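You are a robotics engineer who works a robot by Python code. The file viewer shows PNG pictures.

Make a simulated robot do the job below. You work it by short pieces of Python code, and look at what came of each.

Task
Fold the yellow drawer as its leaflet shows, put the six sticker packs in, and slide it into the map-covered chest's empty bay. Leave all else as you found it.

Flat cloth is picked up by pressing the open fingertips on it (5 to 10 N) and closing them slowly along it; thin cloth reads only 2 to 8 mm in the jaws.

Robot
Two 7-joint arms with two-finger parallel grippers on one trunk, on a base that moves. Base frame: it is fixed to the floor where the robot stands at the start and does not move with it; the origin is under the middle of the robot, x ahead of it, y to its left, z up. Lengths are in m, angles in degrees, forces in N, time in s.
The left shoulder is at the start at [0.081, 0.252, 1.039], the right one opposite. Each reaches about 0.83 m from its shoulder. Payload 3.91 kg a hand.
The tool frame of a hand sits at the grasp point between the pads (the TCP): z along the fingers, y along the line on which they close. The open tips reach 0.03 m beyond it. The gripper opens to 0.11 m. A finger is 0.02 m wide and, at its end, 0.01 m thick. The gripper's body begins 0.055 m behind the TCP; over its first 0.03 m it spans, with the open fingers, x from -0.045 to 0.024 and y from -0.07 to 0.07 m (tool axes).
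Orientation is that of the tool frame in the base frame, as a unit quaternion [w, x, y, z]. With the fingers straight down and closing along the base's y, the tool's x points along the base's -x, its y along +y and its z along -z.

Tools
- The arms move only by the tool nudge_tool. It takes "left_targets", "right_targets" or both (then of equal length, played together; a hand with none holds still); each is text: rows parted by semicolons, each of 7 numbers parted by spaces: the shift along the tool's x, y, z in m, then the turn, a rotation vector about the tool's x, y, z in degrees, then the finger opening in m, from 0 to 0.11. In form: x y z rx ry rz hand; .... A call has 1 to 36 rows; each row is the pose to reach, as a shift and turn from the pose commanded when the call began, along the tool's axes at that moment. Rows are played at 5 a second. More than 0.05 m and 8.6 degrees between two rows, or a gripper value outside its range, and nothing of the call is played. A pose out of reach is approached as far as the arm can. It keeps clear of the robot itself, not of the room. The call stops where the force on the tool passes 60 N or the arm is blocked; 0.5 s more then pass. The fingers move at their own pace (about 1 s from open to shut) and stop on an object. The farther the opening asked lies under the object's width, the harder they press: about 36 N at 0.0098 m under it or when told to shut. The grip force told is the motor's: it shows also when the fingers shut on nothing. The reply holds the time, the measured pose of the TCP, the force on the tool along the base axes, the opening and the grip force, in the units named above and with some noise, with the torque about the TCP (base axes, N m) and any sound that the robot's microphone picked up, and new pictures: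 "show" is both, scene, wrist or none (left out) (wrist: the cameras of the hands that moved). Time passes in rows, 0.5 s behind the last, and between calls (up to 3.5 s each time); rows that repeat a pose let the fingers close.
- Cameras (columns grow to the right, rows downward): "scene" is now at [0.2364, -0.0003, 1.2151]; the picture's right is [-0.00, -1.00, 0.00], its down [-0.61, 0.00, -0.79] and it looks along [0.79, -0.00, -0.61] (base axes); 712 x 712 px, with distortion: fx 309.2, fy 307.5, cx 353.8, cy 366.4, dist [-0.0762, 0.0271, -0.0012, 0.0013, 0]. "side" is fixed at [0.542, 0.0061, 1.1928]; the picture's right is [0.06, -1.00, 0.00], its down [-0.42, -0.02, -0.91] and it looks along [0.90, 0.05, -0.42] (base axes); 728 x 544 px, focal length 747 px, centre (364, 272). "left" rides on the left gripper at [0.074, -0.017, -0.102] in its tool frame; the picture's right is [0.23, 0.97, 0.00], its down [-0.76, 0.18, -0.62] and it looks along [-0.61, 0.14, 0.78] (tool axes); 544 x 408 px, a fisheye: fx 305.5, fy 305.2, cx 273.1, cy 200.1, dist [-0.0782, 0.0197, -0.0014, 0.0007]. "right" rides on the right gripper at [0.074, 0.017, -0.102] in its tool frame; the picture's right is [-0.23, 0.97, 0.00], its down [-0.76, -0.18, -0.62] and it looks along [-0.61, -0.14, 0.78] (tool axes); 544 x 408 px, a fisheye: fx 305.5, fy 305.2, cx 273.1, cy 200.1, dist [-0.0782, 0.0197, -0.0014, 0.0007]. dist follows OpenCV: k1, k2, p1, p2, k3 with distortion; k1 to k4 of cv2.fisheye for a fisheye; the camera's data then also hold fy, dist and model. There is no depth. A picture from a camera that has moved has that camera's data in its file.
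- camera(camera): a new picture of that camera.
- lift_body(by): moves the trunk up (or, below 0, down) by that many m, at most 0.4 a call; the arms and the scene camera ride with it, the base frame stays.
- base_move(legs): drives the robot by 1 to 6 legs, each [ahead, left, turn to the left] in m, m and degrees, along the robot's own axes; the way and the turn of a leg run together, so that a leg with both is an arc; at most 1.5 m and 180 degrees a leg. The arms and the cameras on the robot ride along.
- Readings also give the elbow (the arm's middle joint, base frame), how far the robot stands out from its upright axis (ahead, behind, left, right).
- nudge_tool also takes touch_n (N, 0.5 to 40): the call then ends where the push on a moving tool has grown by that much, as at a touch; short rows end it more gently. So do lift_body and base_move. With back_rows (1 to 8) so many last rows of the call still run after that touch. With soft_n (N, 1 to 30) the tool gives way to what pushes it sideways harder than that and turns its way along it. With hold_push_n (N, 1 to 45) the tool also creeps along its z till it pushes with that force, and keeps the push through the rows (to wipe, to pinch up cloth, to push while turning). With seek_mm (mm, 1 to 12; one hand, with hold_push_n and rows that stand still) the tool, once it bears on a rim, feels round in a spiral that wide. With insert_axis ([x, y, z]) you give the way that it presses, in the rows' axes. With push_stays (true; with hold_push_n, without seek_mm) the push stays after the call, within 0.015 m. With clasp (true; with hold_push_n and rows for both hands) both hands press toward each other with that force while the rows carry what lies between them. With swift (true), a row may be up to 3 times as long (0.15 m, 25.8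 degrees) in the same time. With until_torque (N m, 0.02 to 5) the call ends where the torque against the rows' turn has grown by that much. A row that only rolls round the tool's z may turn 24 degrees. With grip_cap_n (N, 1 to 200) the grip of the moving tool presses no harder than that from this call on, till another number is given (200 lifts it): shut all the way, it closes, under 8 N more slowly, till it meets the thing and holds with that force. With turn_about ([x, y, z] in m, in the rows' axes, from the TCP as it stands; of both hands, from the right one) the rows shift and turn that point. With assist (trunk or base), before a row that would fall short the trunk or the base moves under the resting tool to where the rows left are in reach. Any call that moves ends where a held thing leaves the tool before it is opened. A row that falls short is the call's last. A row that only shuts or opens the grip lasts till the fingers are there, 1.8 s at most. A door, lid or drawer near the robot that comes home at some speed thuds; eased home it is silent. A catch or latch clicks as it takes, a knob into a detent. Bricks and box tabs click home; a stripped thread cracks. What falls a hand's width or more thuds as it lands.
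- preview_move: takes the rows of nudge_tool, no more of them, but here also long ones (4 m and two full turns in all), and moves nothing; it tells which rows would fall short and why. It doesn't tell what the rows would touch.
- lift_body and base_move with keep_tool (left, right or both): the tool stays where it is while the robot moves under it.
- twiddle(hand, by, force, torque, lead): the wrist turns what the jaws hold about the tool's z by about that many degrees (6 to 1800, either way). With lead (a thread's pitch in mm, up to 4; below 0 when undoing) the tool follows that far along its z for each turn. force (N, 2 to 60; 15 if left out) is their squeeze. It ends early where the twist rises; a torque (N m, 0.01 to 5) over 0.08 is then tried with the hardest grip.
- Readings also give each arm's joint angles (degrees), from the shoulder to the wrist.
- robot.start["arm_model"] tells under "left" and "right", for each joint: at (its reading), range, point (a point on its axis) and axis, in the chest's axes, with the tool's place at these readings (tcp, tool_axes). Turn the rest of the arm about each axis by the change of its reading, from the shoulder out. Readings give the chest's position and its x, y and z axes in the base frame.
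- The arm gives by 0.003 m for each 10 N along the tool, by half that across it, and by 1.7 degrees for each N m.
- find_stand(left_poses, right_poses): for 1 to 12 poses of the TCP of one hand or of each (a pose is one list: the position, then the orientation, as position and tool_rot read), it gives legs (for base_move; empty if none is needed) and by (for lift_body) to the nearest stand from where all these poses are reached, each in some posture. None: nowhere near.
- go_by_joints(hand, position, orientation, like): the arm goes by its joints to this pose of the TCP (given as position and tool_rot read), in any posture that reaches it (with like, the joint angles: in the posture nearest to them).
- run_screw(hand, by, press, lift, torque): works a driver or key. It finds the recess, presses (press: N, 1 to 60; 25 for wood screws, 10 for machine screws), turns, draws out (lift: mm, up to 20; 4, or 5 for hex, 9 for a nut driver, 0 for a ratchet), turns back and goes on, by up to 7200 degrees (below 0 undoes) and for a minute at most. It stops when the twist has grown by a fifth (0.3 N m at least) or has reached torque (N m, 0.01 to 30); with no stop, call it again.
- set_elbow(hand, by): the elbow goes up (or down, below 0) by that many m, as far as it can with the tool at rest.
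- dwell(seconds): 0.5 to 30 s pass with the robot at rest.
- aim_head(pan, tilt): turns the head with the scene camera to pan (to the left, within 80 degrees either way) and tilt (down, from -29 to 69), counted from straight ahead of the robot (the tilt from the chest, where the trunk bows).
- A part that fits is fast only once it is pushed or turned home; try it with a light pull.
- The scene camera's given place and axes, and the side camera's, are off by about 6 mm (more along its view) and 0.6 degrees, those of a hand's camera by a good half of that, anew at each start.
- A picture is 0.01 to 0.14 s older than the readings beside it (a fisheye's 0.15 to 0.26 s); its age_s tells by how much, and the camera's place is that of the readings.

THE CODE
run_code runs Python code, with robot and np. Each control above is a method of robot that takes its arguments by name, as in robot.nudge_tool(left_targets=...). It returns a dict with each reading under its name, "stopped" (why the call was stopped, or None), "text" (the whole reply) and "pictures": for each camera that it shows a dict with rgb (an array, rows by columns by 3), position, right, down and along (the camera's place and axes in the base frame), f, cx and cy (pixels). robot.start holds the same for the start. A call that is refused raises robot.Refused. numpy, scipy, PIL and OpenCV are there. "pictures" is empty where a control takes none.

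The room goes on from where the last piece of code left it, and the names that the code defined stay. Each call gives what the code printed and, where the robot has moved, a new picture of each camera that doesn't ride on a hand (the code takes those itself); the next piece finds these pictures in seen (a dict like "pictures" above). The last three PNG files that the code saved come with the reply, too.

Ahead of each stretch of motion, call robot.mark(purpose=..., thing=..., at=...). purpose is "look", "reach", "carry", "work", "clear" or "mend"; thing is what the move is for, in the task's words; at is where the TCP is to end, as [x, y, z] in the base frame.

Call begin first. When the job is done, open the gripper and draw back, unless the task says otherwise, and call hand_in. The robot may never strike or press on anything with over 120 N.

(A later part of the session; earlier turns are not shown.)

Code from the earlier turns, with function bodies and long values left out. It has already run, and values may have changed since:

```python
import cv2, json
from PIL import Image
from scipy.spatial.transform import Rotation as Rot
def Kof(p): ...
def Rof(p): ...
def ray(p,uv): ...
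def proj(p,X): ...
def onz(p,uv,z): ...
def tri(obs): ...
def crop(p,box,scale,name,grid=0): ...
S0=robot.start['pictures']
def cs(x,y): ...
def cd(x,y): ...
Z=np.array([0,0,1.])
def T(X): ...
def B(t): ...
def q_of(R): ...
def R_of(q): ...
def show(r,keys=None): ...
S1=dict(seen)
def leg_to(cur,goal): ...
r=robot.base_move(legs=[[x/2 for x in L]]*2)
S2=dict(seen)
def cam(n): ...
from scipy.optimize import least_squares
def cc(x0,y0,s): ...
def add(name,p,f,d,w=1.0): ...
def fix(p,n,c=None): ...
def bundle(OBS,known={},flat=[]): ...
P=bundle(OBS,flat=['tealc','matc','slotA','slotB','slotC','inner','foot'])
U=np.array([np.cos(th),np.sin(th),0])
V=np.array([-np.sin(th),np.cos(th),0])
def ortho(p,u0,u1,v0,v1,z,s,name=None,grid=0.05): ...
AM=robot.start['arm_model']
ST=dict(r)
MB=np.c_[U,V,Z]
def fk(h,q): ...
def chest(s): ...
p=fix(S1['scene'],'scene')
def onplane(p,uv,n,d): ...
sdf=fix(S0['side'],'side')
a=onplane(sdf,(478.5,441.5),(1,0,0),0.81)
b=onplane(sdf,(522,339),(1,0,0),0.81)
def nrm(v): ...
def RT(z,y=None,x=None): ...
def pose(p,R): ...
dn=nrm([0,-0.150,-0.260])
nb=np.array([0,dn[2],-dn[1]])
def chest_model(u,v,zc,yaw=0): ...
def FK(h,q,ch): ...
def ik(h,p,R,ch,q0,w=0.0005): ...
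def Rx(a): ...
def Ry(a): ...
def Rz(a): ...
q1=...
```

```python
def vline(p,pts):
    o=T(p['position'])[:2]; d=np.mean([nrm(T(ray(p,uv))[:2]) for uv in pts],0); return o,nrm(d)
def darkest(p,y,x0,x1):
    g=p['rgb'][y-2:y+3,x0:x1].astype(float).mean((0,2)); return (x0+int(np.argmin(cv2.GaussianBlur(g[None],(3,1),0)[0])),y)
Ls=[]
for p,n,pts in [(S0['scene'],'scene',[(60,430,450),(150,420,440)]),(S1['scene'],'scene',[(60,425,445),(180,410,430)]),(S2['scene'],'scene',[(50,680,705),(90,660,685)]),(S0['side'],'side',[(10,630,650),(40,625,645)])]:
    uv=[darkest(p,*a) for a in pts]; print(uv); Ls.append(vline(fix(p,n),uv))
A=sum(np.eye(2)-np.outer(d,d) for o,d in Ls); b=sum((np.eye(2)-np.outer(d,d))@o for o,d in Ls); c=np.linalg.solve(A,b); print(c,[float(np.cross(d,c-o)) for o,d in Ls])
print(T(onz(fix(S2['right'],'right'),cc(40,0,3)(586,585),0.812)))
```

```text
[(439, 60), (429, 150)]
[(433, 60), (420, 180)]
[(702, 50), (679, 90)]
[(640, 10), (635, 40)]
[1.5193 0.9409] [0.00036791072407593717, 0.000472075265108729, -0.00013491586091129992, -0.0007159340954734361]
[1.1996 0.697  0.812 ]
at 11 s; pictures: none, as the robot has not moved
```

```python
from scipy.spatial.transform import Slerp
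from scipy.interpolate import PchipInterpolator
CMD={}; LAST={}
def meas(h,s=None):
    s=s or LAST['r']; return T(s[h+'_position']),MB.T@R_of(s[h+'_tool_rot'])
def sync(*hs):
    for h in hs or('left','right'):
        p,R=meas(h); CMD[h]=[p,R,CMD[h][2] if h in CMD else 0.11]
LAST['r']=ST; sync()
def rep(r,hs=('left','right')):
    LAST['r']=r
    print('t',r['time'],'stopped:',r['stopped'],'base',T(np.array(list(r['robot x, y, heading'][:2])+[0]))[:2],round(r['robot x, y, heading'][2]-47.28,1),'chest z',r['chest position'][2])
    for h in hs:
        p,R=meas(h); print(' ',h,p,'z',R[:,2].round(2),'y',R[:,1].round(2),'F',T(r[h+'_contact_force']).round(1),'M',T(r[h+'_ft_torque']).round(2),'open',r[h+'_opening'],'grip',r[h+'_grasp_force'],'err',((p-CMD[h][0])*1000).round(1),round(np.degrees(Rot.from_matrix(R@CMD[h][1].T).magnitude()),1),'\n     q',r[h+'_joint angles'],'elbow',T(r[h+'_elbow']).round(3))
    for l in r['text'].split('\n'):
        if not l.startswith(('time','left_','right_','trunk travel','robot x','stands out','chest ','head pan')): print('  >',l)
    for k in r:
        if k.startswith(('left_','right_')) and k.split('_',1)[1] not in('position','tool_rot','contact_force','ft_torque','opening','grasp_force','joint angles','elbow'): print('  >',k,r[k])
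def dense(start,keys,smooth=True,N=400):
    K=[start]+list(keys); Ps=np.array([k[0] for k in K],float); Rs=Rot.from_matrix([k[1] for k in K]); Os=np.array([k[2] for k in K],float)
    d=np.array([max(np.linalg.norm(Ps[i+1]-Ps[i])/0.05,np.degrees((Rs[i+1]*Rs[i].inv()).magnitude())/8.6,abs(Os[i+1]-Os[i])/0.05,1e-3) for i in range(len(K)-1)])
    s=np.r_[0,np.cumsum(d)]; t=np.linspace(0,s[-1],N); t[-1]=s[-1]
    Pd=PchipInterpolator(s,Ps)(t) if smooth and len(K)>2 else np.stack([np.interp(t,s,Ps[:,i]) for i in range(3)],1)
    return Pd,Slerp(s,Rs)(t),np.interp(t,s,Os)
def sample(start,keys,step=0.035,ang=7.0,n=None,smooth=True,ease=True):
    Pd,Rd,Od=dense(start,keys,smooth)
    c=np.maximum.reduce([np.linalg.norm(np.diff(Pd,axis=0),axis=1)/step,np.degrees((Rd[1:]*Rd[:-1].inv()).magnitude())/ang,np.abs(np.diff(Od))/0.03])+1e-9
    s=np.r_[0,np.cumsum(c)]
    m=max(1,int(np.ceil(s[-1]+(1 if ease and s[-1]>2 else 0)))); n=max(n or 0,m)
    w=np.ones(n)
    if ease and n>3: w[0]=0.55; w[-1]=0.45
    t=np.cumsum(w)/w.sum()*s[-1]; t[-1]=s[-1]; t=np.minimum(t,s[-1])
    Pp=np.stack([np.interp(t,s,Pd[:,i]) for i in range(3)],1); Rr=Slerp(s,Rd)(t).as_matrix(); Oo=np.interp(t,s,Od)
    return [[Pp[i],Rr[i],Oo[i]] for i in range(n)]
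def rows(h,path):
    p0,R0,_=CMD[h]; out=[]
    for p,R,o in path:
        d=R0.T@(np.array(p)-p0); rv=np.degrees(Rot.from_matrix(R0.T@R).as_rotvec())
        out.append('%.5f %.5f %.5f %.3f %.3f %.3f %.4f'%(*d,*rv,min(0.11,max(0,o))))
    return '; '.join(out)
def pad(paths):
    n=max(len(p) for p in paths.values()); return {h:p+[p[-1]]*(n-len(p)) for h,p in paths.items()},n
def play(left=None,right=None,quiet=False,**kw):
    paths,n=pad({h:p for h,p in(('left',left),('right',right)) if p})
    nc=int(np.ceil(n/36)); m=int(np.ceil(n/nc))
    for i in range(0,n,m):
        r=robot.nudge_tool(**{h+'_targets':rows(h,p[i:i+m]) for h,p in paths.items()},**kw); LAST['r']=r
        for h,p in paths.items(): CMD[h]=list(p[i:i+m][-1])
        if r['stopped']: break
    if not quiet or r['stopped']: rep(r,tuple(paths))
    if r['stopped'] or 'hold_push_n' in kw or 'soft_n' in kw: sync(*paths)
    return r
def prev(left=None,right=None):
    paths,n=pad({h:p for h,p in(('left',left),('right',right)) if p})
    idx=np.unique(np.linspace(0,n-1,min(n,36)).round().astype(int))
    r=robot.preview_move(**{h+'_targets':rows(h,[p[i] for i in idx]) for h,p in paths.items()}); print('preview',n,'rows:',r['text']); return r
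def path(h,*keys,**kw): return sample(CMD[h],keys,**kw)
def both(lk,rk,**kw):
    n=max(len(path('left',*lk,**kw)),len(path('right',*rk,**kw))); return dict(left=path('left',*lk,n=n,**kw),right=path('right',*rk,n=n,**kw))
def mark(purpose,thing,p): robot.mark(purpose=purpose,thing=thing,at=[round(float(x),4) for x in B(p)])
def A(*a): return np.array(a,float)
def simpath(h,pth,ch,q,every=3):
    for i,(p,R,o) in enumerate(pth):
        q,e1,e2=ik(h,p,R,ch,q)
        if i%every==0 or i==len(pth)-1 or e1>2: pts=FK(h,q,ch)[0]; print(i,p.round(3),q.round(),'el',pts[3].round(2),'wr',pts[5].round(2),round(e1),round(e2))
    return q
# leaflet grasp
phi=np.radians(35); zg=np.cos(phi)*dn+np.sin(phi)*A(1,0,0); RG=RT(zg,y=nb)
TOP=A(0.935,0.635,1.0668)-nb*0.002; PG=TOP+dn*0.012
def leafpose(dv,dz,pit,du=0):
    M=Rx(pit); return TOP+A(du,dv,dz)+M@(PG-TOP),M@RG
def leafpts(dv,dz,pit):
    M=Rx(pit); return [(TOP+A(0,dv,dz)+M@(x-TOP)).round(3) for x in(A(.935,.484,.80),A(.935,.678,.80))]
print(leafpts(0.14,0.05,22))
for vb,zc in((0.20,1.25),(0.20,1.13),(0.23,1.18)):
    ch=chest_model(0.925,vb,zc); q=[90,31,-63,100,88,-100,150]; print(vb,zc)
    simpath('left',[(PG-zg*0.06,RG,0)]+[(*leafpose(*a),0) for a in((0,0,0),(0.07,0.035,11),(0.14,0.05,22),(0.155,0.01,0))],ch,q,1)
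```

```text
[array([0.935, 0.735, 0.812]), array([0.935, 0.915, 0.885])]
0.2 1.25
0 [0.901 0.655 1.098] [ 79.  20. -57.  81. 107. -94. 159.] el [0.58 0.53 1.14] wr [0.79 0.73 1.23] 0 0
1 [0.935 0.631 1.055] [ 74.  18. -60.  85. 103. -88. 161.] el [0.59 0.52 1.11] wr [0.83 0.71 1.19] 0 0
2 [0.935 0.703 1.089] [ 83.  14. -60.  72.  99. -89. 151.] el [0.62 0.54 1.16] wr [0.83 0.75 1.24] 0 0
3 [0.935 0.775 1.104] [ 89.   8. -60.  55.  94. -86. 136.] el [0.65 0.55 1.19] wr [0.83 0.8  1.26] 0 0
4 [0.935 0.786 1.065] [ 94.  -9. -61.  11. 102. -99. 122.] el [0.75 0.55 1.22] wr [0.82 0.85 1.2 ] 10 3
0.2 1.13
0 [0.901 0.655 1.098] [108.  24. -61.  88. 122. -92. 171.] el [0.56 0.57 1.1 ] wr [0.79 0.73 1.23] 0 0
1 [0.935 0.631 1.055] [109.  24. -71.  94. 123. -81. 171.] el [0.56 0.57 1.1 ] wr [0.83 0.71 1.19] 0 0
2 [0.935 0.703 1.089] [115.  19. -71.  80. 119. -85. 160.] el [0.59 0.58 1.14] wr [0.83 0.75 1.24] 0 0
3 [0.935 0.775 1.104] [119.  14. -72.  64. 113. -85. 146.] el [0.62 0.59 1.16] wr [0.83 0.8  1.26] 0 0
4 [0.935 0.786 1.065] [ 116.    2.  -70.   35.  120. -101.  142.] el [0.69 0.59 1.14] wr [0.83 0.86 1.2 ] 0 0
0.23 1.18
0 [0.901 0.655 1.098] [ 95.  26. -61.  95. 117. -89. 171.] el [0.55 0.58 1.12] wr [0.79 0.73 1.23] 0 0
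1 [0.935 0.631 1.055] [ 97.  26. -71.  99. 117. -78. 171.] el [0.55 0.58 1.12] wr [0.83 0.71 1.19] 0 0
2 [0.935 0.703 1.089] [103.  22. -70.  86. 113. -82. 161.] el [0.58 0.59 1.15] wr [0.83 0.75 1.24] 0 0
3 [0.935 0.775 1.104] [107.  17. -71.  73. 108. -82. 149.] el [0.6  0.6  1.17] wr [0.83 0.8  1.26] 0 0
4 [0.935 0.786 1.065] [103.   7. -70.  47. 117. -96. 144.] el [0.66 0.61 1.15] wr [0.83 0.86 1.2 ] 0 0
at 11 s; pictures: none, as the robot has not moved
```

```python
HD=47.28
def drive(u,v,yaw=0,**kw):
    g=B([u,v,0]); L=leg_to(LAST['r']['robot x, y, heading'],[g[0],g[1],HD+yaw]); r=robot.base_move(legs=[L],**kw); LAST['r']=r; sync(); rep(r); return r
mark('reach','leaflet',(0.79,0.65,1.138))
r=drive(0.93,0.24)
S3={'left':cam('left'),'right':cam('right'),'scene':r['pictures']['scene']}
Image.fromarray(cv2.resize(np.hstack([S3['left']['rgb'],S3['right']['rgb']]),None,fx=1.6,fy=1.6,interpolation=cv2.INTER_CUBIC)).save('b.png')
```

```text
t 13.1 stopped: None base [0.9295 0.2362] 0.1 chest z 1.2493
  left [0.7979 0.6498 1.1383] z [ 0.  0. -1.] y [-1.  0.  0.] F [-0.4 -0.3 -0.4] M [-0.01  0.04  0.  ] open 0.1101 grip 0.1 err [0. 0. 0.] 0.0 
     q [90.9, 31.0, -63.1, 109.5, 88.5, -113.2, 76.0] elbow [0.529 0.548 1.21 ]
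  right [1.0728 0.5759 1.2244] z [ 0.  0. -1.] y [-1. -0.  0.] F [-0.6  0.1  0.3] M [0.   0.01 0.  ] open 0.1102 grip 0.1 err [0. 0. 0.] 0.0 
     q [104.1, 33.7, -61.2, 118.7, -71.9, 115.1, -90.4] elbow [1.346 0.544 1.275]
at 13 s; pictures: scene, side, b.png
```

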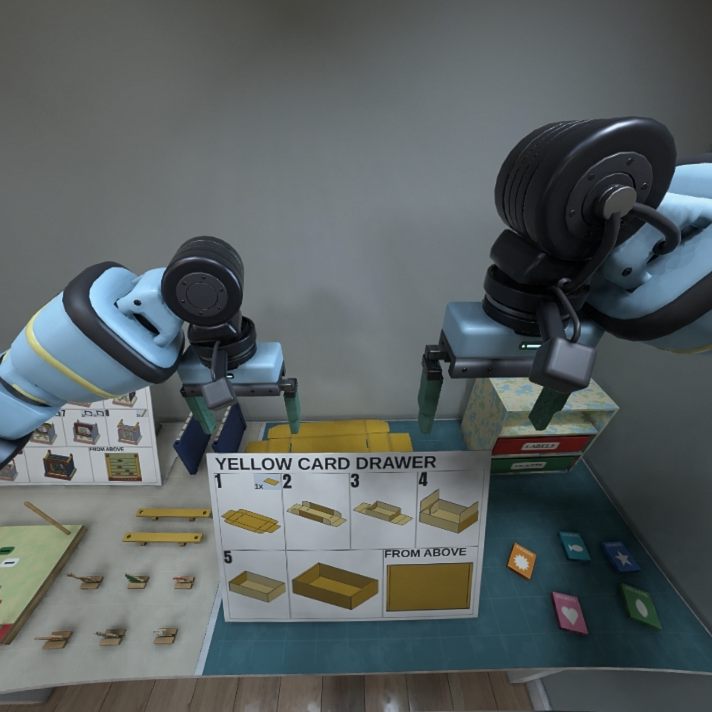

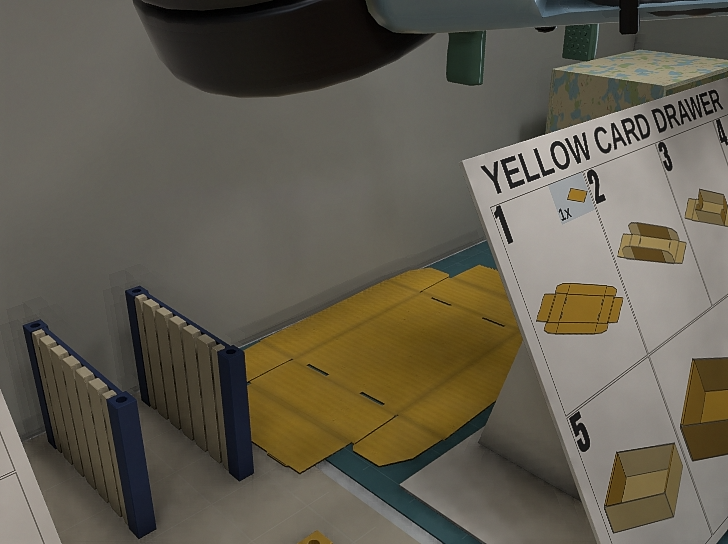

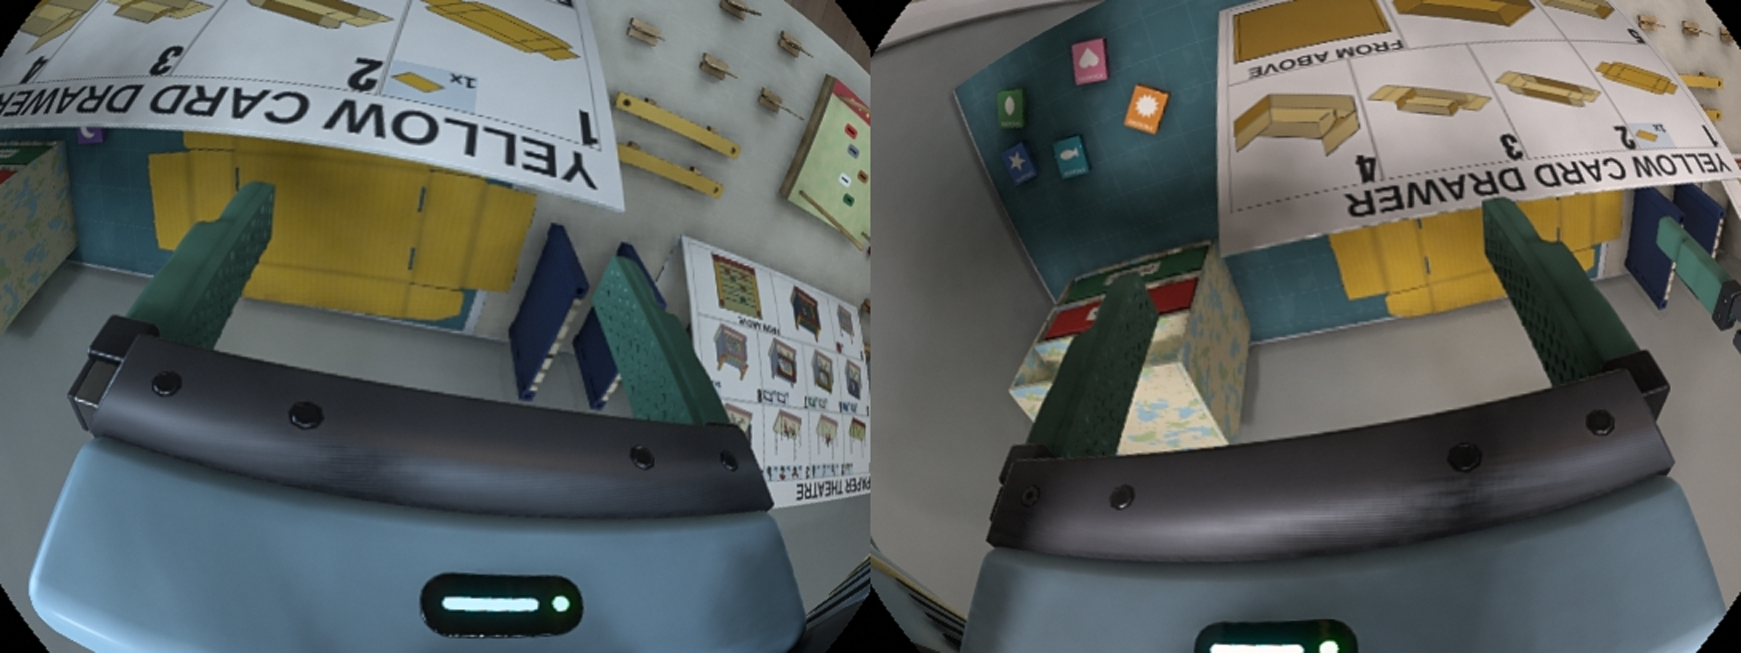

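```python
a=ortho(fix(S3['left'],'left'),0.6,1.3,0.6,1.0,0.802,2000,'a.png')
ortho(fix(S3['right'],'right'),0.9,1.55,0.4,1.0,0.813,1600,'b.png')
def boxpts(x,y,z,d=0.01):
    g=np.stack(np.meshgrid(*[np.linspace(a,b,max(2,int(np.ceil(abs(b-a)/d))+1)) for a,b in(x,y,z)]),-1).reshape(-1,3); return g
BODY=np.vstack([boxpts((-.045,.024),(-.07,.07),(-.085,-.055)),boxpts((-.045,.045),(-.06,.06),(-.135,-.085),.015),boxpts((-.055,.055),(-.055,.055),(-.24,-.135),.02)])
def handpts(h,p,R,o,part='all'):
    s=-1 if h=='left' else 1
    F=np.vstack([boxpts((-.01,.01),(o/2,o/2+.01),(0,.03),.005),boxpts((-.01,.01),(-o/2-.01,-o/2),(0,.03),.005),boxpts((-.01,.01),(o/2,o/2+.016),(-.055,0),.008),boxpts((-.01,.01),(-o/2-.016,-o/2),(-.055,0),.008)])
    Cm=boxpts((.052,.1),(s*.017-.022,s*.017+.022),(-.135,-.088))
    X={'all':np.vstack([F,BODY,Cm]),'fingers':F,'body':np.vstack([BODY,Cm])}[part]
    return p+X@R.T
def dbox(X,c,R,hs):
    q=np.abs((X-c)@R)-np.array(hs); return float((np.linalg.norm(np.maximum(q,0),axis=1)+np.minimum(q.max(1),0)).min())
def board(dv=0,dz=0,pit=0,du=0):
    M=Rx(pit); return TOP+A(du,dv,dz)+M@(dn*0.152),M@np.c_[A(1,0,0),nb,dn],(0.21,0.002,0.152)
pre=PG-zg*0.07
lp=path('left',(A(0.85,0.655,1.135),Slerp([0,1],Rot.from_matrix([CMD['left'][1],RG]))(0.6).as_matrix(),0.05),(pre,RG,0.036))
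print([round(dbox(handpts('left',*k),*board()),3) for k in lp])
lp2=sample(lp[-1],[(PG,RG,0.036)],step=0.02); print([round(dbox(handpts('left',*k),*board()),3) for k in lp2])
lp3=sample(lp2[-1],[(*leafpose(*a),0) for a in((0,0.015,0),(0.07,0.035,11),(0.14,0.05,22),(0.15,0.015,0))])
prev(left=lp+lp2+lp3)
```

```text
[0.042, 0.042, 0.041, 0.041, 0.041, 0.041, 0.042, 0.042, 0.043, 0.043, 0.043, 0.04, 0.036, 0.031, 0.027, 0.023, 0.022]
[0.018, 0.016, 0.016, 0.014, 0.008]
preview 32 rows: every row is in reach
at 13 s; pictures: scene, side, a.png, b.png
```

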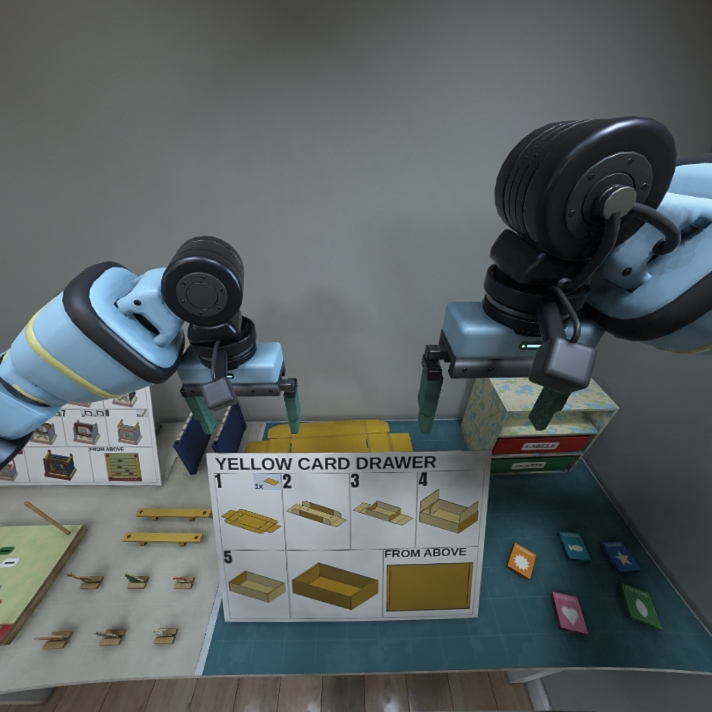

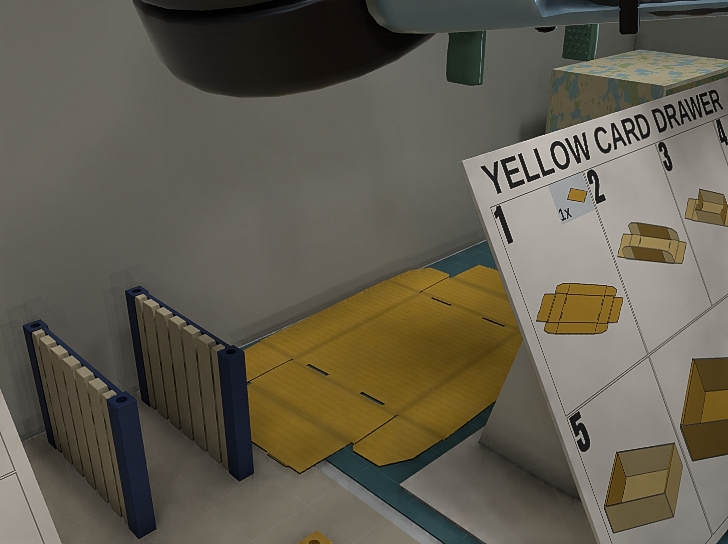

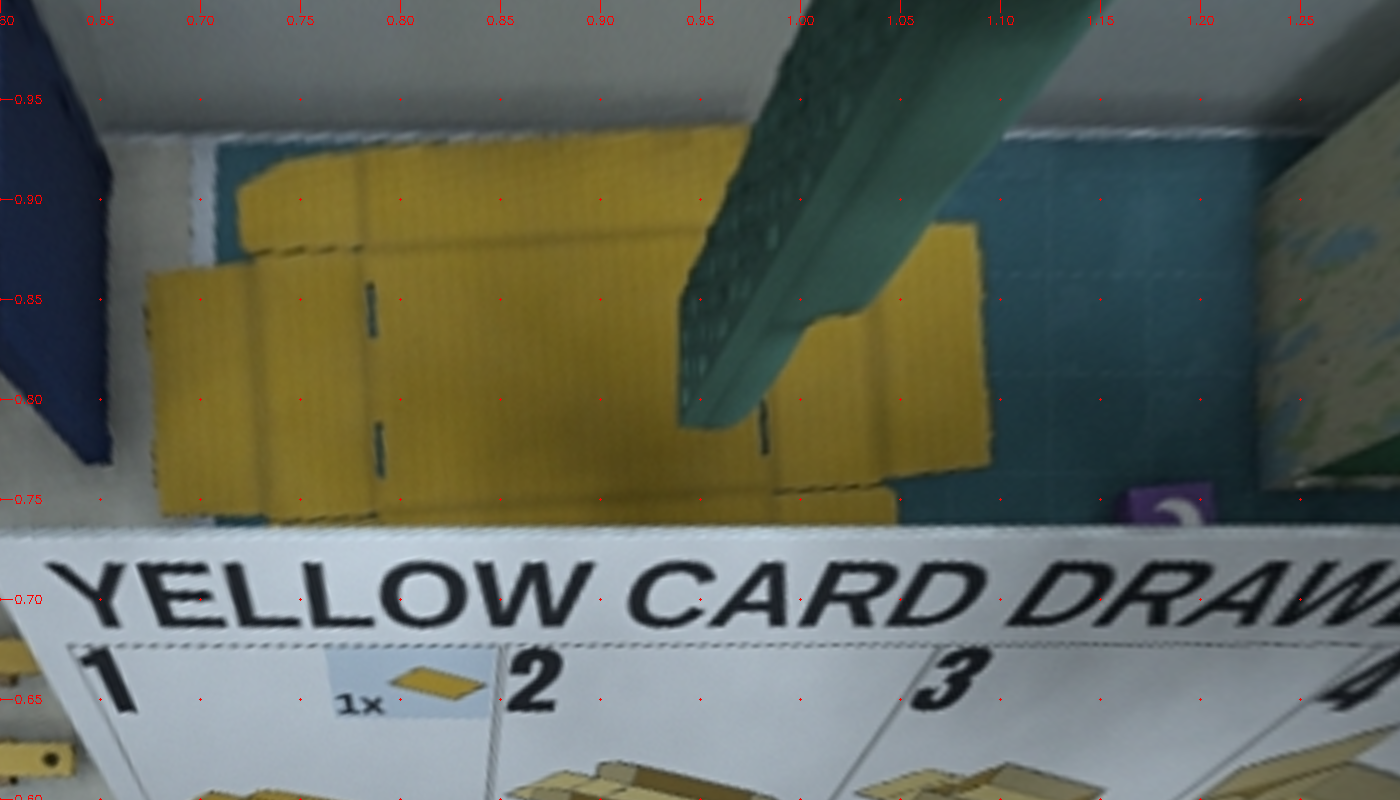

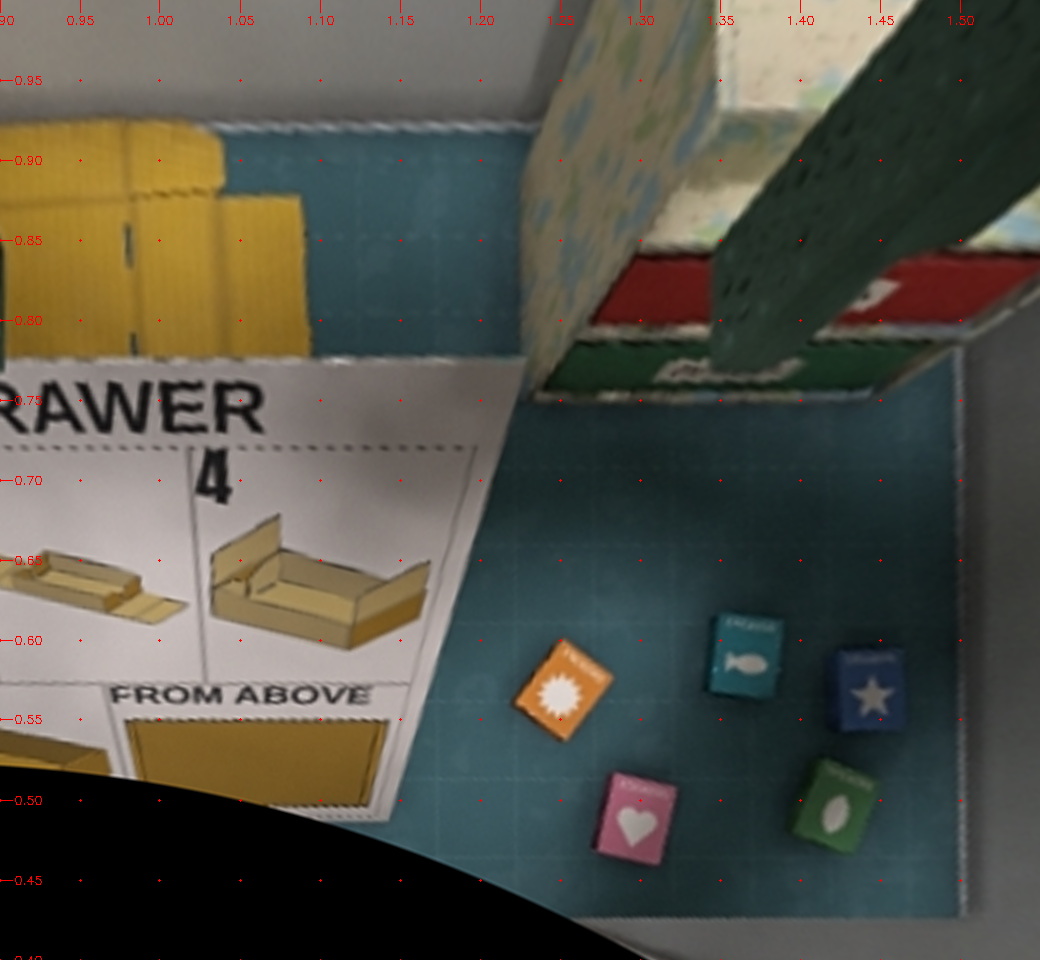

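```python
mark('reach','leaflet',PG)
r=play(left=lp,show='wrist')
def draw(p,n,segs,name=None,s=2,box=None):
    q=fix(p,n); H,W=p['rgb'].shape[:2]; box=box or(0,0,W,H); im=crop(p,box,s,'tmp.jpg')
    for sg in segs:
        sg=np.array(sg,float).reshape(-1,3)
        if len(sg)==1: x=(proj(q,B(sg))-box[:2]+.5)*s; cv2.circle(im,tuple(int(v) for v in x),3,(255,0,0),-1); continue
        X=np.vstack([np.linspace(sg[i],sg[i+1],10) for i in range(len(sg)-1)]); x=(proj(q,B(X))-box[:2]+.5)*s
        cv2.polylines(im,[(x*8).astype(np.int32)],False,(255,0,0),1,cv2.LINE_AA,3)
    if name: Image.fromarray(im).save(name)
    return im
draw(r['pictures']['left'],'left',[[T(P['leafTL']),T(P['leafTR'])],[PG]],'a.png')
```

```text
t 17.1 stopped: None base [0.9296 0.2364] 0.1 chest z 1.2505
  left [0.8945 0.6573 1.1048] z [ 0.57 -0.41 -0.71] y [ 0.   -0.87  0.5 ] F [ 0.5 -0.1  0.5] M [-0.01 -0.01  0.  ] open 0.036 grip 0.1 err [-0.4 -2.1 -0.3] 0.2 
     q [92.4, 30.1, -79.0, 90.7, 123.6, -78.5, 157.3] elbow [0.538 0.554 1.208]
  > left joints allow a turn about the tool's z of: [340.0, -40.0]
at 17 s; pictures: scene, side, a.png
```

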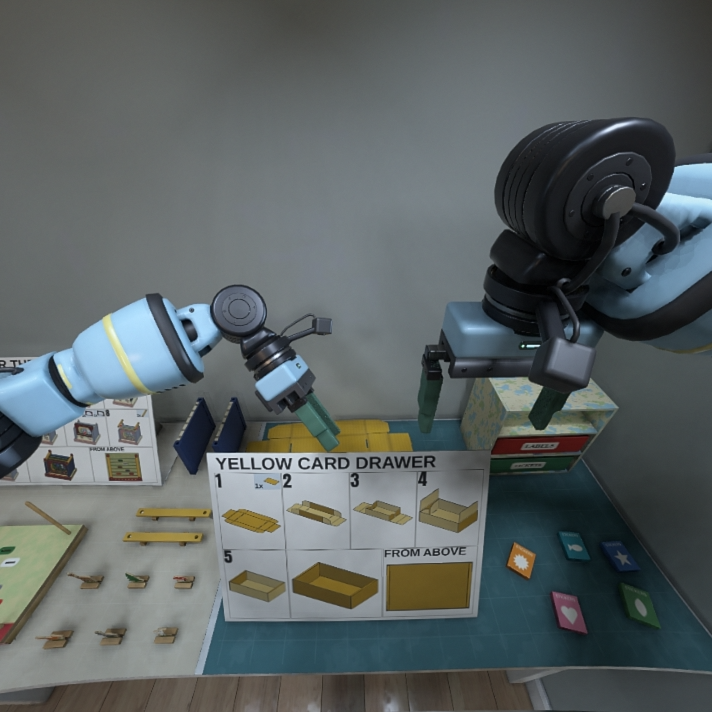

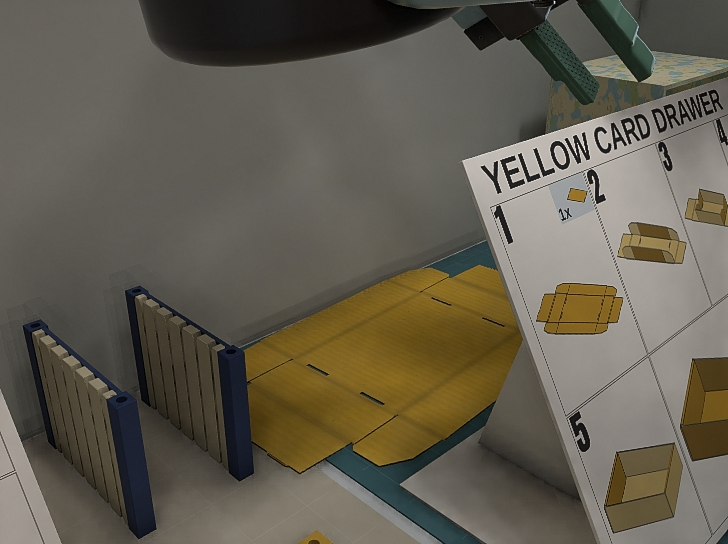

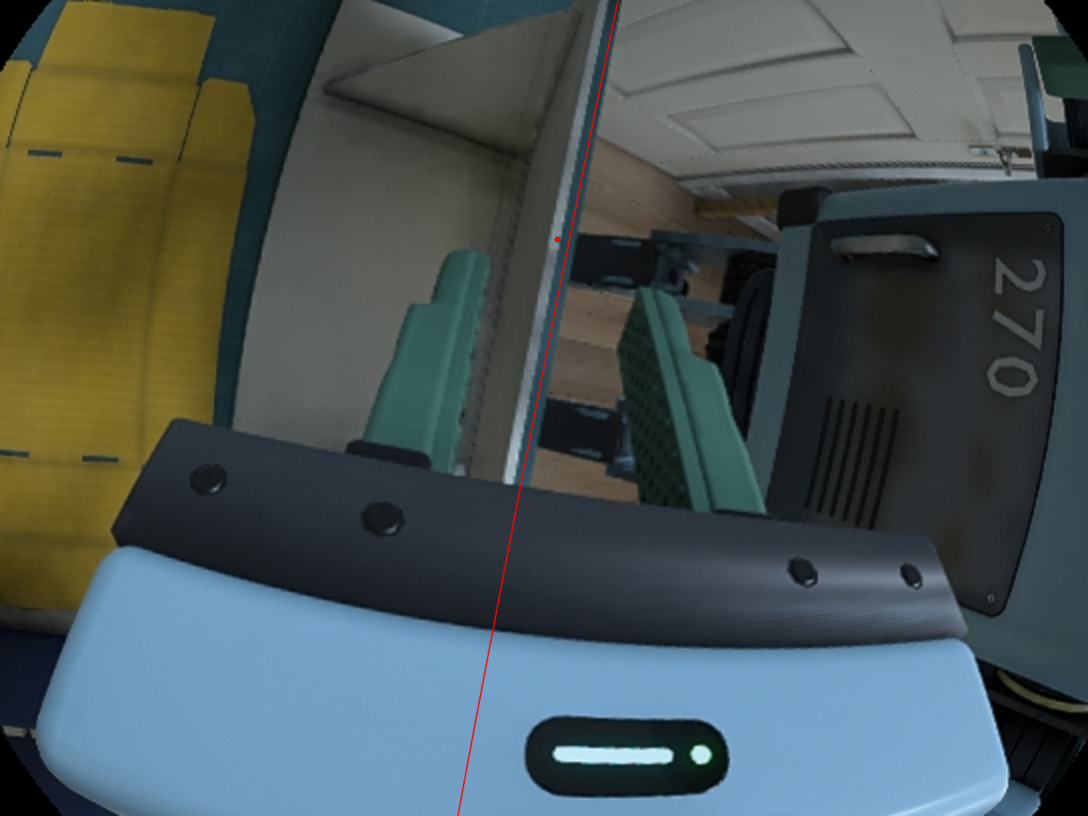

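```python
sync('left'); TOP=TOP-nb*0.0015; PG=TOP+dn*0.012
lp=path('left',(PG,RG,0.024),step=0.022)
r=play(left=lp+[[PG,RG,0.0]])
mark('carry','leaflet',leafpose(0,0.012,0)[0])
r=play(left=path('left',(*leafpose(0,0.012,0),0.0),step=0.004),touch_n=8,show='wrist')
Image.fromarray(r['pictures']['left']['rgb']).save('a.png')
```

```text
t 19.0 stopped: None base [0.9296 0.2364] 0.1 chest z 1.249
  left [0.9337 0.6305 1.0534] z [ 0.58 -0.41 -0.71] y [ 0.   -0.87  0.5 ] F [-1.3 -1.4  0.9] M [ 0.   -0.08  0.01] open 0.0029 grip 36.0 err [-1.3 -1.5 -1.3] 0.5 
     q [88.8, 27.0, -83.1, 94.1, 119.2, -70.1, 159.4] elbow [0.553 0.559 1.187]
  > left joints allow a turn about the tool's z of: [340.0, -40.0]
t 20.4 stopped: None base [0.9295 0.2364] 0.1 chest z 1.249
  left [0.9358 0.6335 1.0656] z [ 0.58 -0.4  -0.71] y [ 0.   -0.87  0.5 ] F [ 0.1 -0.1 -2.7] M [0.16 0.01 0.  ] open 0.0029 grip 36.2 err [ 0.8  1.5 -1.1] 0.6 
     q [89.9, 26.7, -82.4, 94.1, 119.7, -70.7, 160.4] elbow [0.554 0.56  1.189]
  > left joints allow a turn about the tool's z of: [340.0, -40.0]
at 20 s; pictures: scene, side, a.png
```

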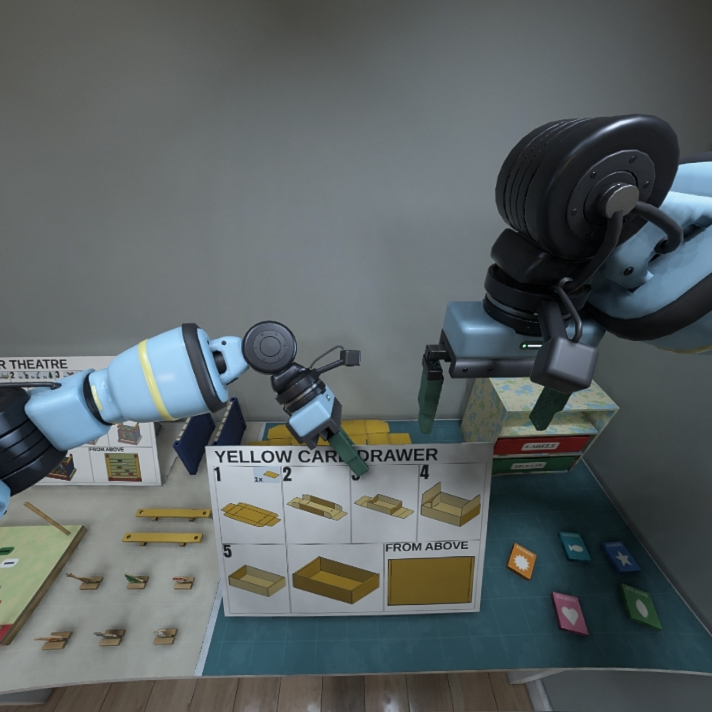

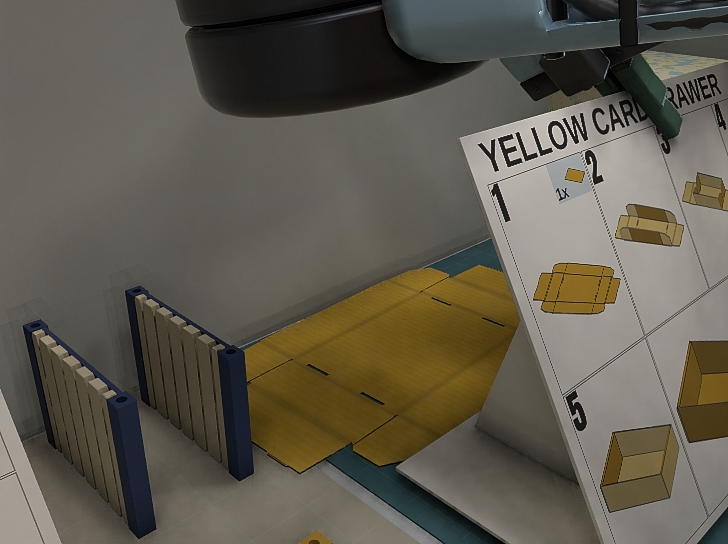

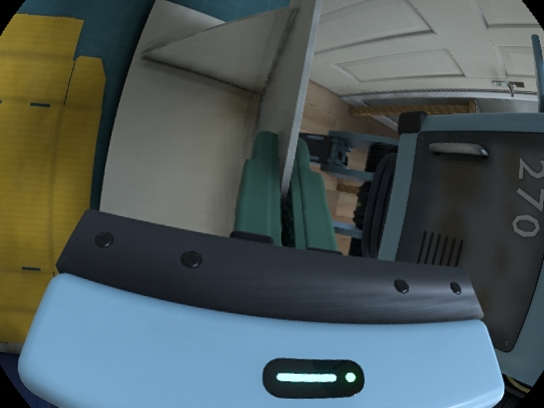

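```python
def tippose(tip,R,x=0.0,y=0.0): return np.array(tip,float)-R@A(x,y,0.03)
RD=RT((0,0,-1),y=(-1,0,0))
Rdrag=Rz(3.6)@Rx(28)@RD; print(Rdrag)
tip0=A(0.888,0.716,0.8015); pd0=tippose(tip0,Rdrag,0.007)
hold=(0.14,0.052,22,-0.03)
lp=path('left',(*leafpose(0.06,0.034,9,-0.015),0),(*leafpose(*hold),0),step=0.02,ang=3.5)
rp=path('right',(A(1.06,0.53,1.08),Rz(1)@Rx(6)@RD,0.1),(A(0.97,0.60,0.92),Rz(2.5)@Rx(20)@RD,0.09),(pd0+A(0,-0.004,0.016),Rdrag,0.09),step=0.03)
print(len(lp),len(rp))
def leafstate(p,R):
    M=R@RG.T; return p+M@(TOP+dn*0.152-PG),M@np.c_[A(1,0,0),nb,dn],(0.21,0.002,0.152)
pp,n=pad(dict(left=lp,right=rp))
from scipy.spatial import cKDTree
def hh(l,r): return float(cKDTree(handpts('left',*l)).query(handpts('right',*r))[0].min())
print([round(dbox(handpts('right',*b),*leafstate(*a[:2])),3) for a,b in zip(pp['left'],pp['right'])])
print([round(hh(a,b),3) for a,b in zip(pp['left'],pp['right'])])
prev(left=lp,right=rp)
q=simpath('right',rp,chest(LAST['r']),LAST['r']['right_joint angles'])
```

```text
[[ 0.0554 -0.998  -0.0295]
 [-0.8812 -0.0628  0.4685]
 [-0.4695  0.     -0.8829]]
9 18
[0.119, 0.116, 0.126, 0.138, 0.151, 0.162, 0.171, 0.18, 0.178, 0.164, 0.147, 0.128, 0.109, 0.087, 0.064, 0.04, 0.016, 0.005]
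[0.096, 0.106, 0.112, 0.117, 0.13, 0.144, 0.157, 0.164, 0.163, 0.155, 0.149, 0.144, 0.137, 0.127, 0.115, 0.103, 0.092, 0.088]
preview 18 rows: every row is in reach
0 [1.073 0.568 1.21 ] [103.  35. -62. 122. -73. 114. -89.] el [1.35 0.54 1.27] wr [1.07 0.57 1.4 ] 0 0
3 [1.067 0.536 1.127] [ 95.  37. -68. 135. -85. 107. -83.] el [1.36 0.54 1.22] wr [1.07 0.52 1.32] 0 0
6 [1.049 0.535 1.041] [  86.   35.  -79.  138. -106.  102.  -82.] el [1.35 0.53 1.17] wr [1.05 0.51 1.23] 0 0
9 [1.008 0.567 0.969] [  80.   29.  -89.  129. -125.   97.  -84.] el [1.32 0.54 1.14] wr [1.01 0.52 1.15] 0 0
12 [0.959 0.611 0.908] [  77.   20.  -95.  115. -137.   89.  -86.] el [1.27 0.55 1.11] wr [0.96 0.54 1.08] 0 0
15 [0.912 0.671 0.863] [  75.   11.  -97.   95. -143.   80.  -91.] el [1.22 0.55 1.09] wr [0.92 0.59 1.03] 0 0
17 [0.888 0.704 0.847] [  74.    6.  -97.   84. -145.   75.  -94.] el [1.19 0.55 1.09] wr [0.89 0.62 1.02] 0 0
at 20 s; pictures: scene, side
```

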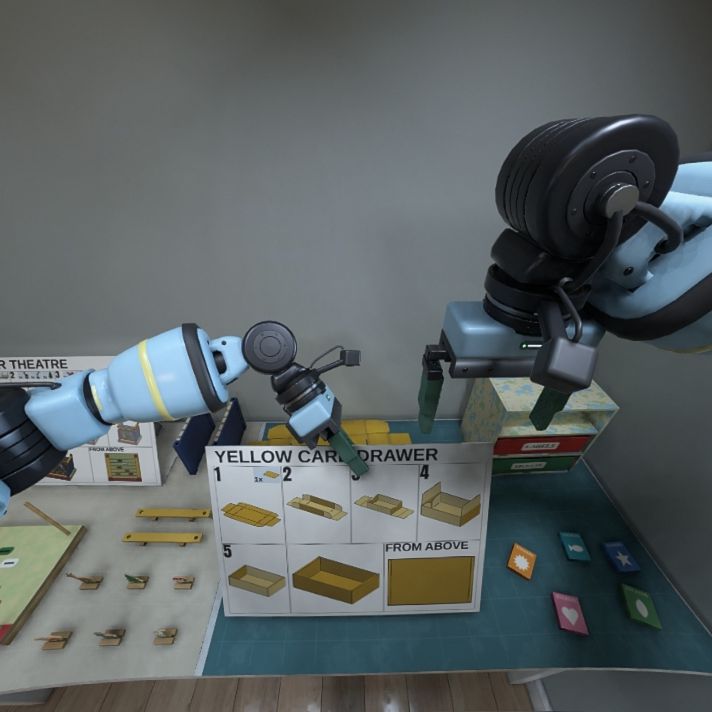

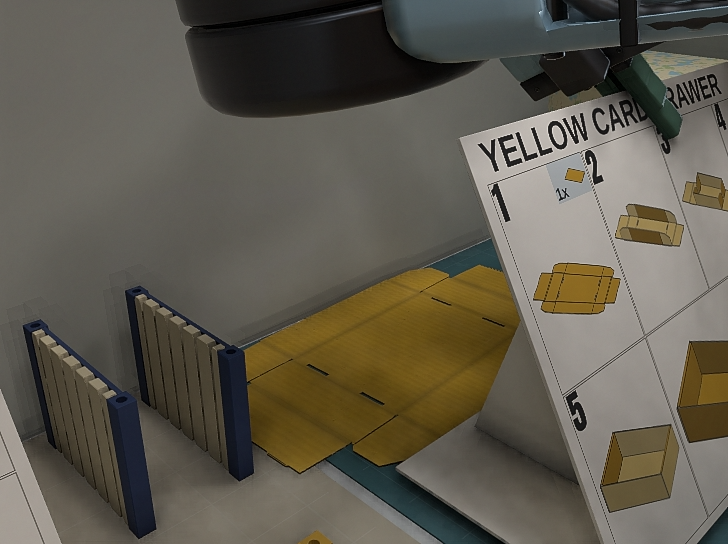

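```python
Rdrag=Rz(3.6)@Rx(33)@RD; pd0=tippose(tip0,Rdrag,0.007)
hold=(0.145,0.065,22,-0.03)
lp=path('left',(*leafpose(0.06,0.04,9,-0.015),0),(*leafpose(*hold),0),step=0.018,ang=3.0)
rp=path('right',(A(1.06,0.53,1.08),Rz(1)@Rx(6)@RD,0.1),(A(0.97,0.595,0.92),Rz(2.5)@Rx(22)@RD,0.09),(pd0+A(0,-0.006,0.012),Rdrag,0.09),step=0.03)
pp,n=pad(dict(left=lp,right=rp)); print([round(dbox(handpts('right',*b),*leafstate(*a[:2])),3) for a,b in zip(pp['left'],pp['right'])][-4:])
mark('reach','yellow drawer blank',pd0)
r=play(left=lp,right=rp,show='wrist')
Image.fromarray(cv2.resize(np.hstack([r['pictures']['left']['rgb'],r['pictures']['right']['rgb']]),None,fx=1.6,fy=1.6,interpolation=cv2.INTER_CUBIC)).save('b.png')
```

```text
[0.07, 0.046, 0.022, 0.013]
t 24.5 stopped: None base [0.9296 0.2364] 0.1 chest z 1.2505
  left [0.9057 0.7838 1.1187] z [ 0.58 -0.11 -0.81] y [-0.   -0.99  0.14] F [-0.4 -0.8 -2.8] M [-0.04 -0.02 -0.01] open 0.0029 grip 36.0 err [0.7 2.5 0.5] 0.3 
     q [97.7, 20.4, -79.2, 68.4, 112.8, -76.5, 138.3] elbow [0.592 0.576 1.235]
  right [0.8881 0.6989 0.8431] z [-0.04  0.54 -0.84] y [-1.   -0.07  0.  ] F [-0.6  0.5 -1. ] M [ 0.01 -0.   -0.04] open 0.09 grip 0.1 err [-0.6 -0.6  0.6] 0.2 
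     q [79.8, 4.3, -108.2, 86.0, -146.1, 70.7, -82.8] elbow [1.178 0.562 1.118]
  > left joints allow a turn about the tool's z of: [310.0, -50.0]
  > right joints allow a turn about the tool's z of: [270.0, -120.0]
at 24 s; pictures: scene, side, b.png
```

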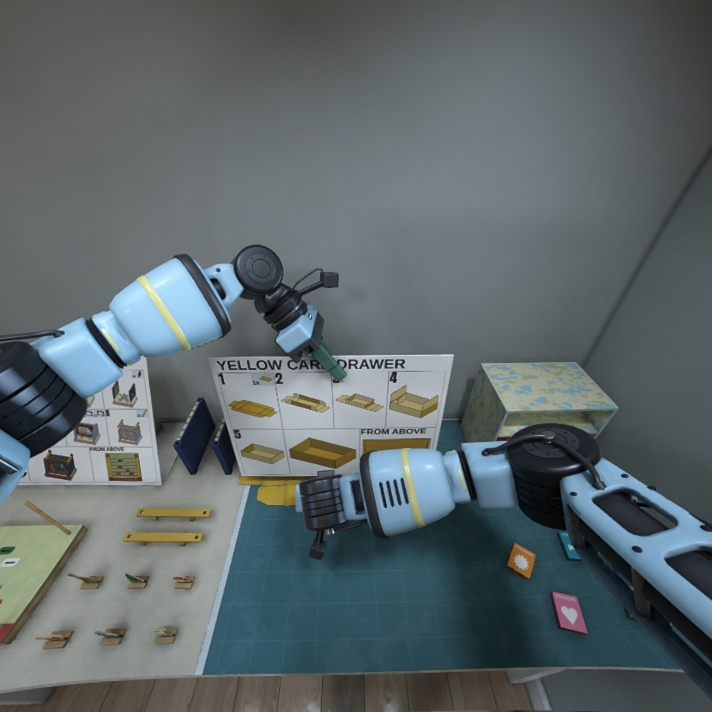

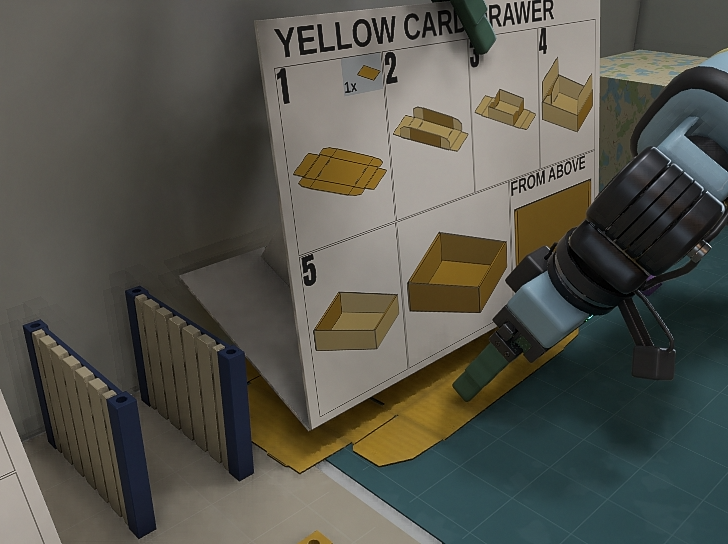

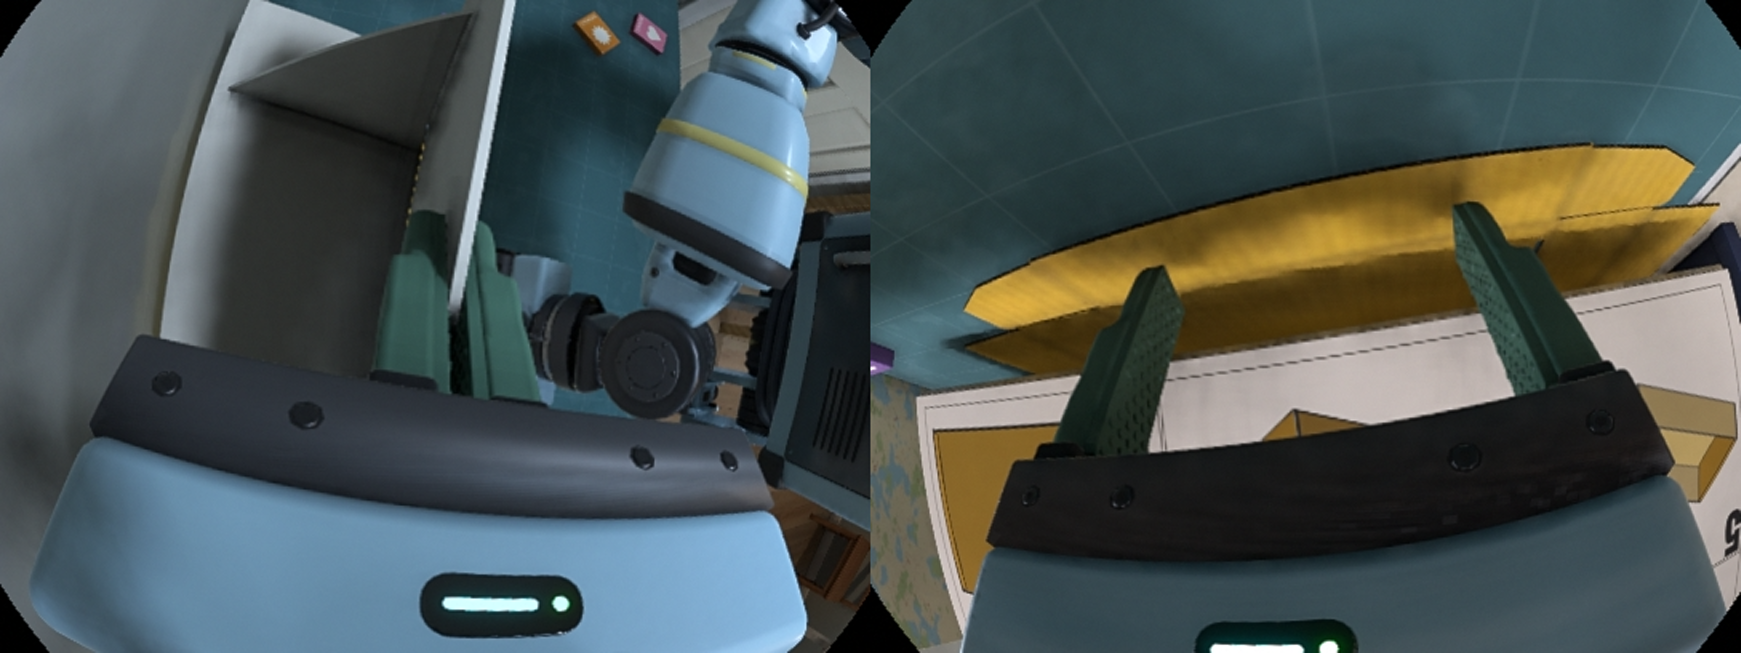

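```python
mark('reach','yellow drawer blank',pd0)
r=play(right=path('right',(pd0+A(0,-0.002,-0.006),Rdrag,0.09),step=0.003,ease=False),touch_n=4)
p,R=meas('right'); print('tip z',(p+R@A(0.007,0,0.03)))
```

```text
t 26.2 stopped: stopped in row 6 (right hand): the force on the tool changed by as much as was asked; the commanded pose now lies on the row's line, as far along as the tool got base [0.9295 0.2364] 0.1 chest z 1.2504
  right [0.8883 0.7019 0.8352] z [-0.04  0.54 -0.84] y [-1.   -0.07  0.  ] F [-0.5  0.2  1.1] M [ 0.04 -0.01 -0.01] open 0.09 grip 0.1 err [-0.3 -1.7 10.7] 0.2 
     q [79.1, 3.9, -108.7, 84.3, -146.5, 69.5, -83.0] elbow [1.177 0.56  1.112]
  > right joints allow a turn about the tool's z of: [270.0, -120.0]
  > stopped in row 6 (right hand): the force on the tool changed by as much as was asked; the commanded pose now lies on the row's line, as far along as the tool got
tip z [0.8876 0.7123 0.8062]
at 26 s; pictures: scene, side
```

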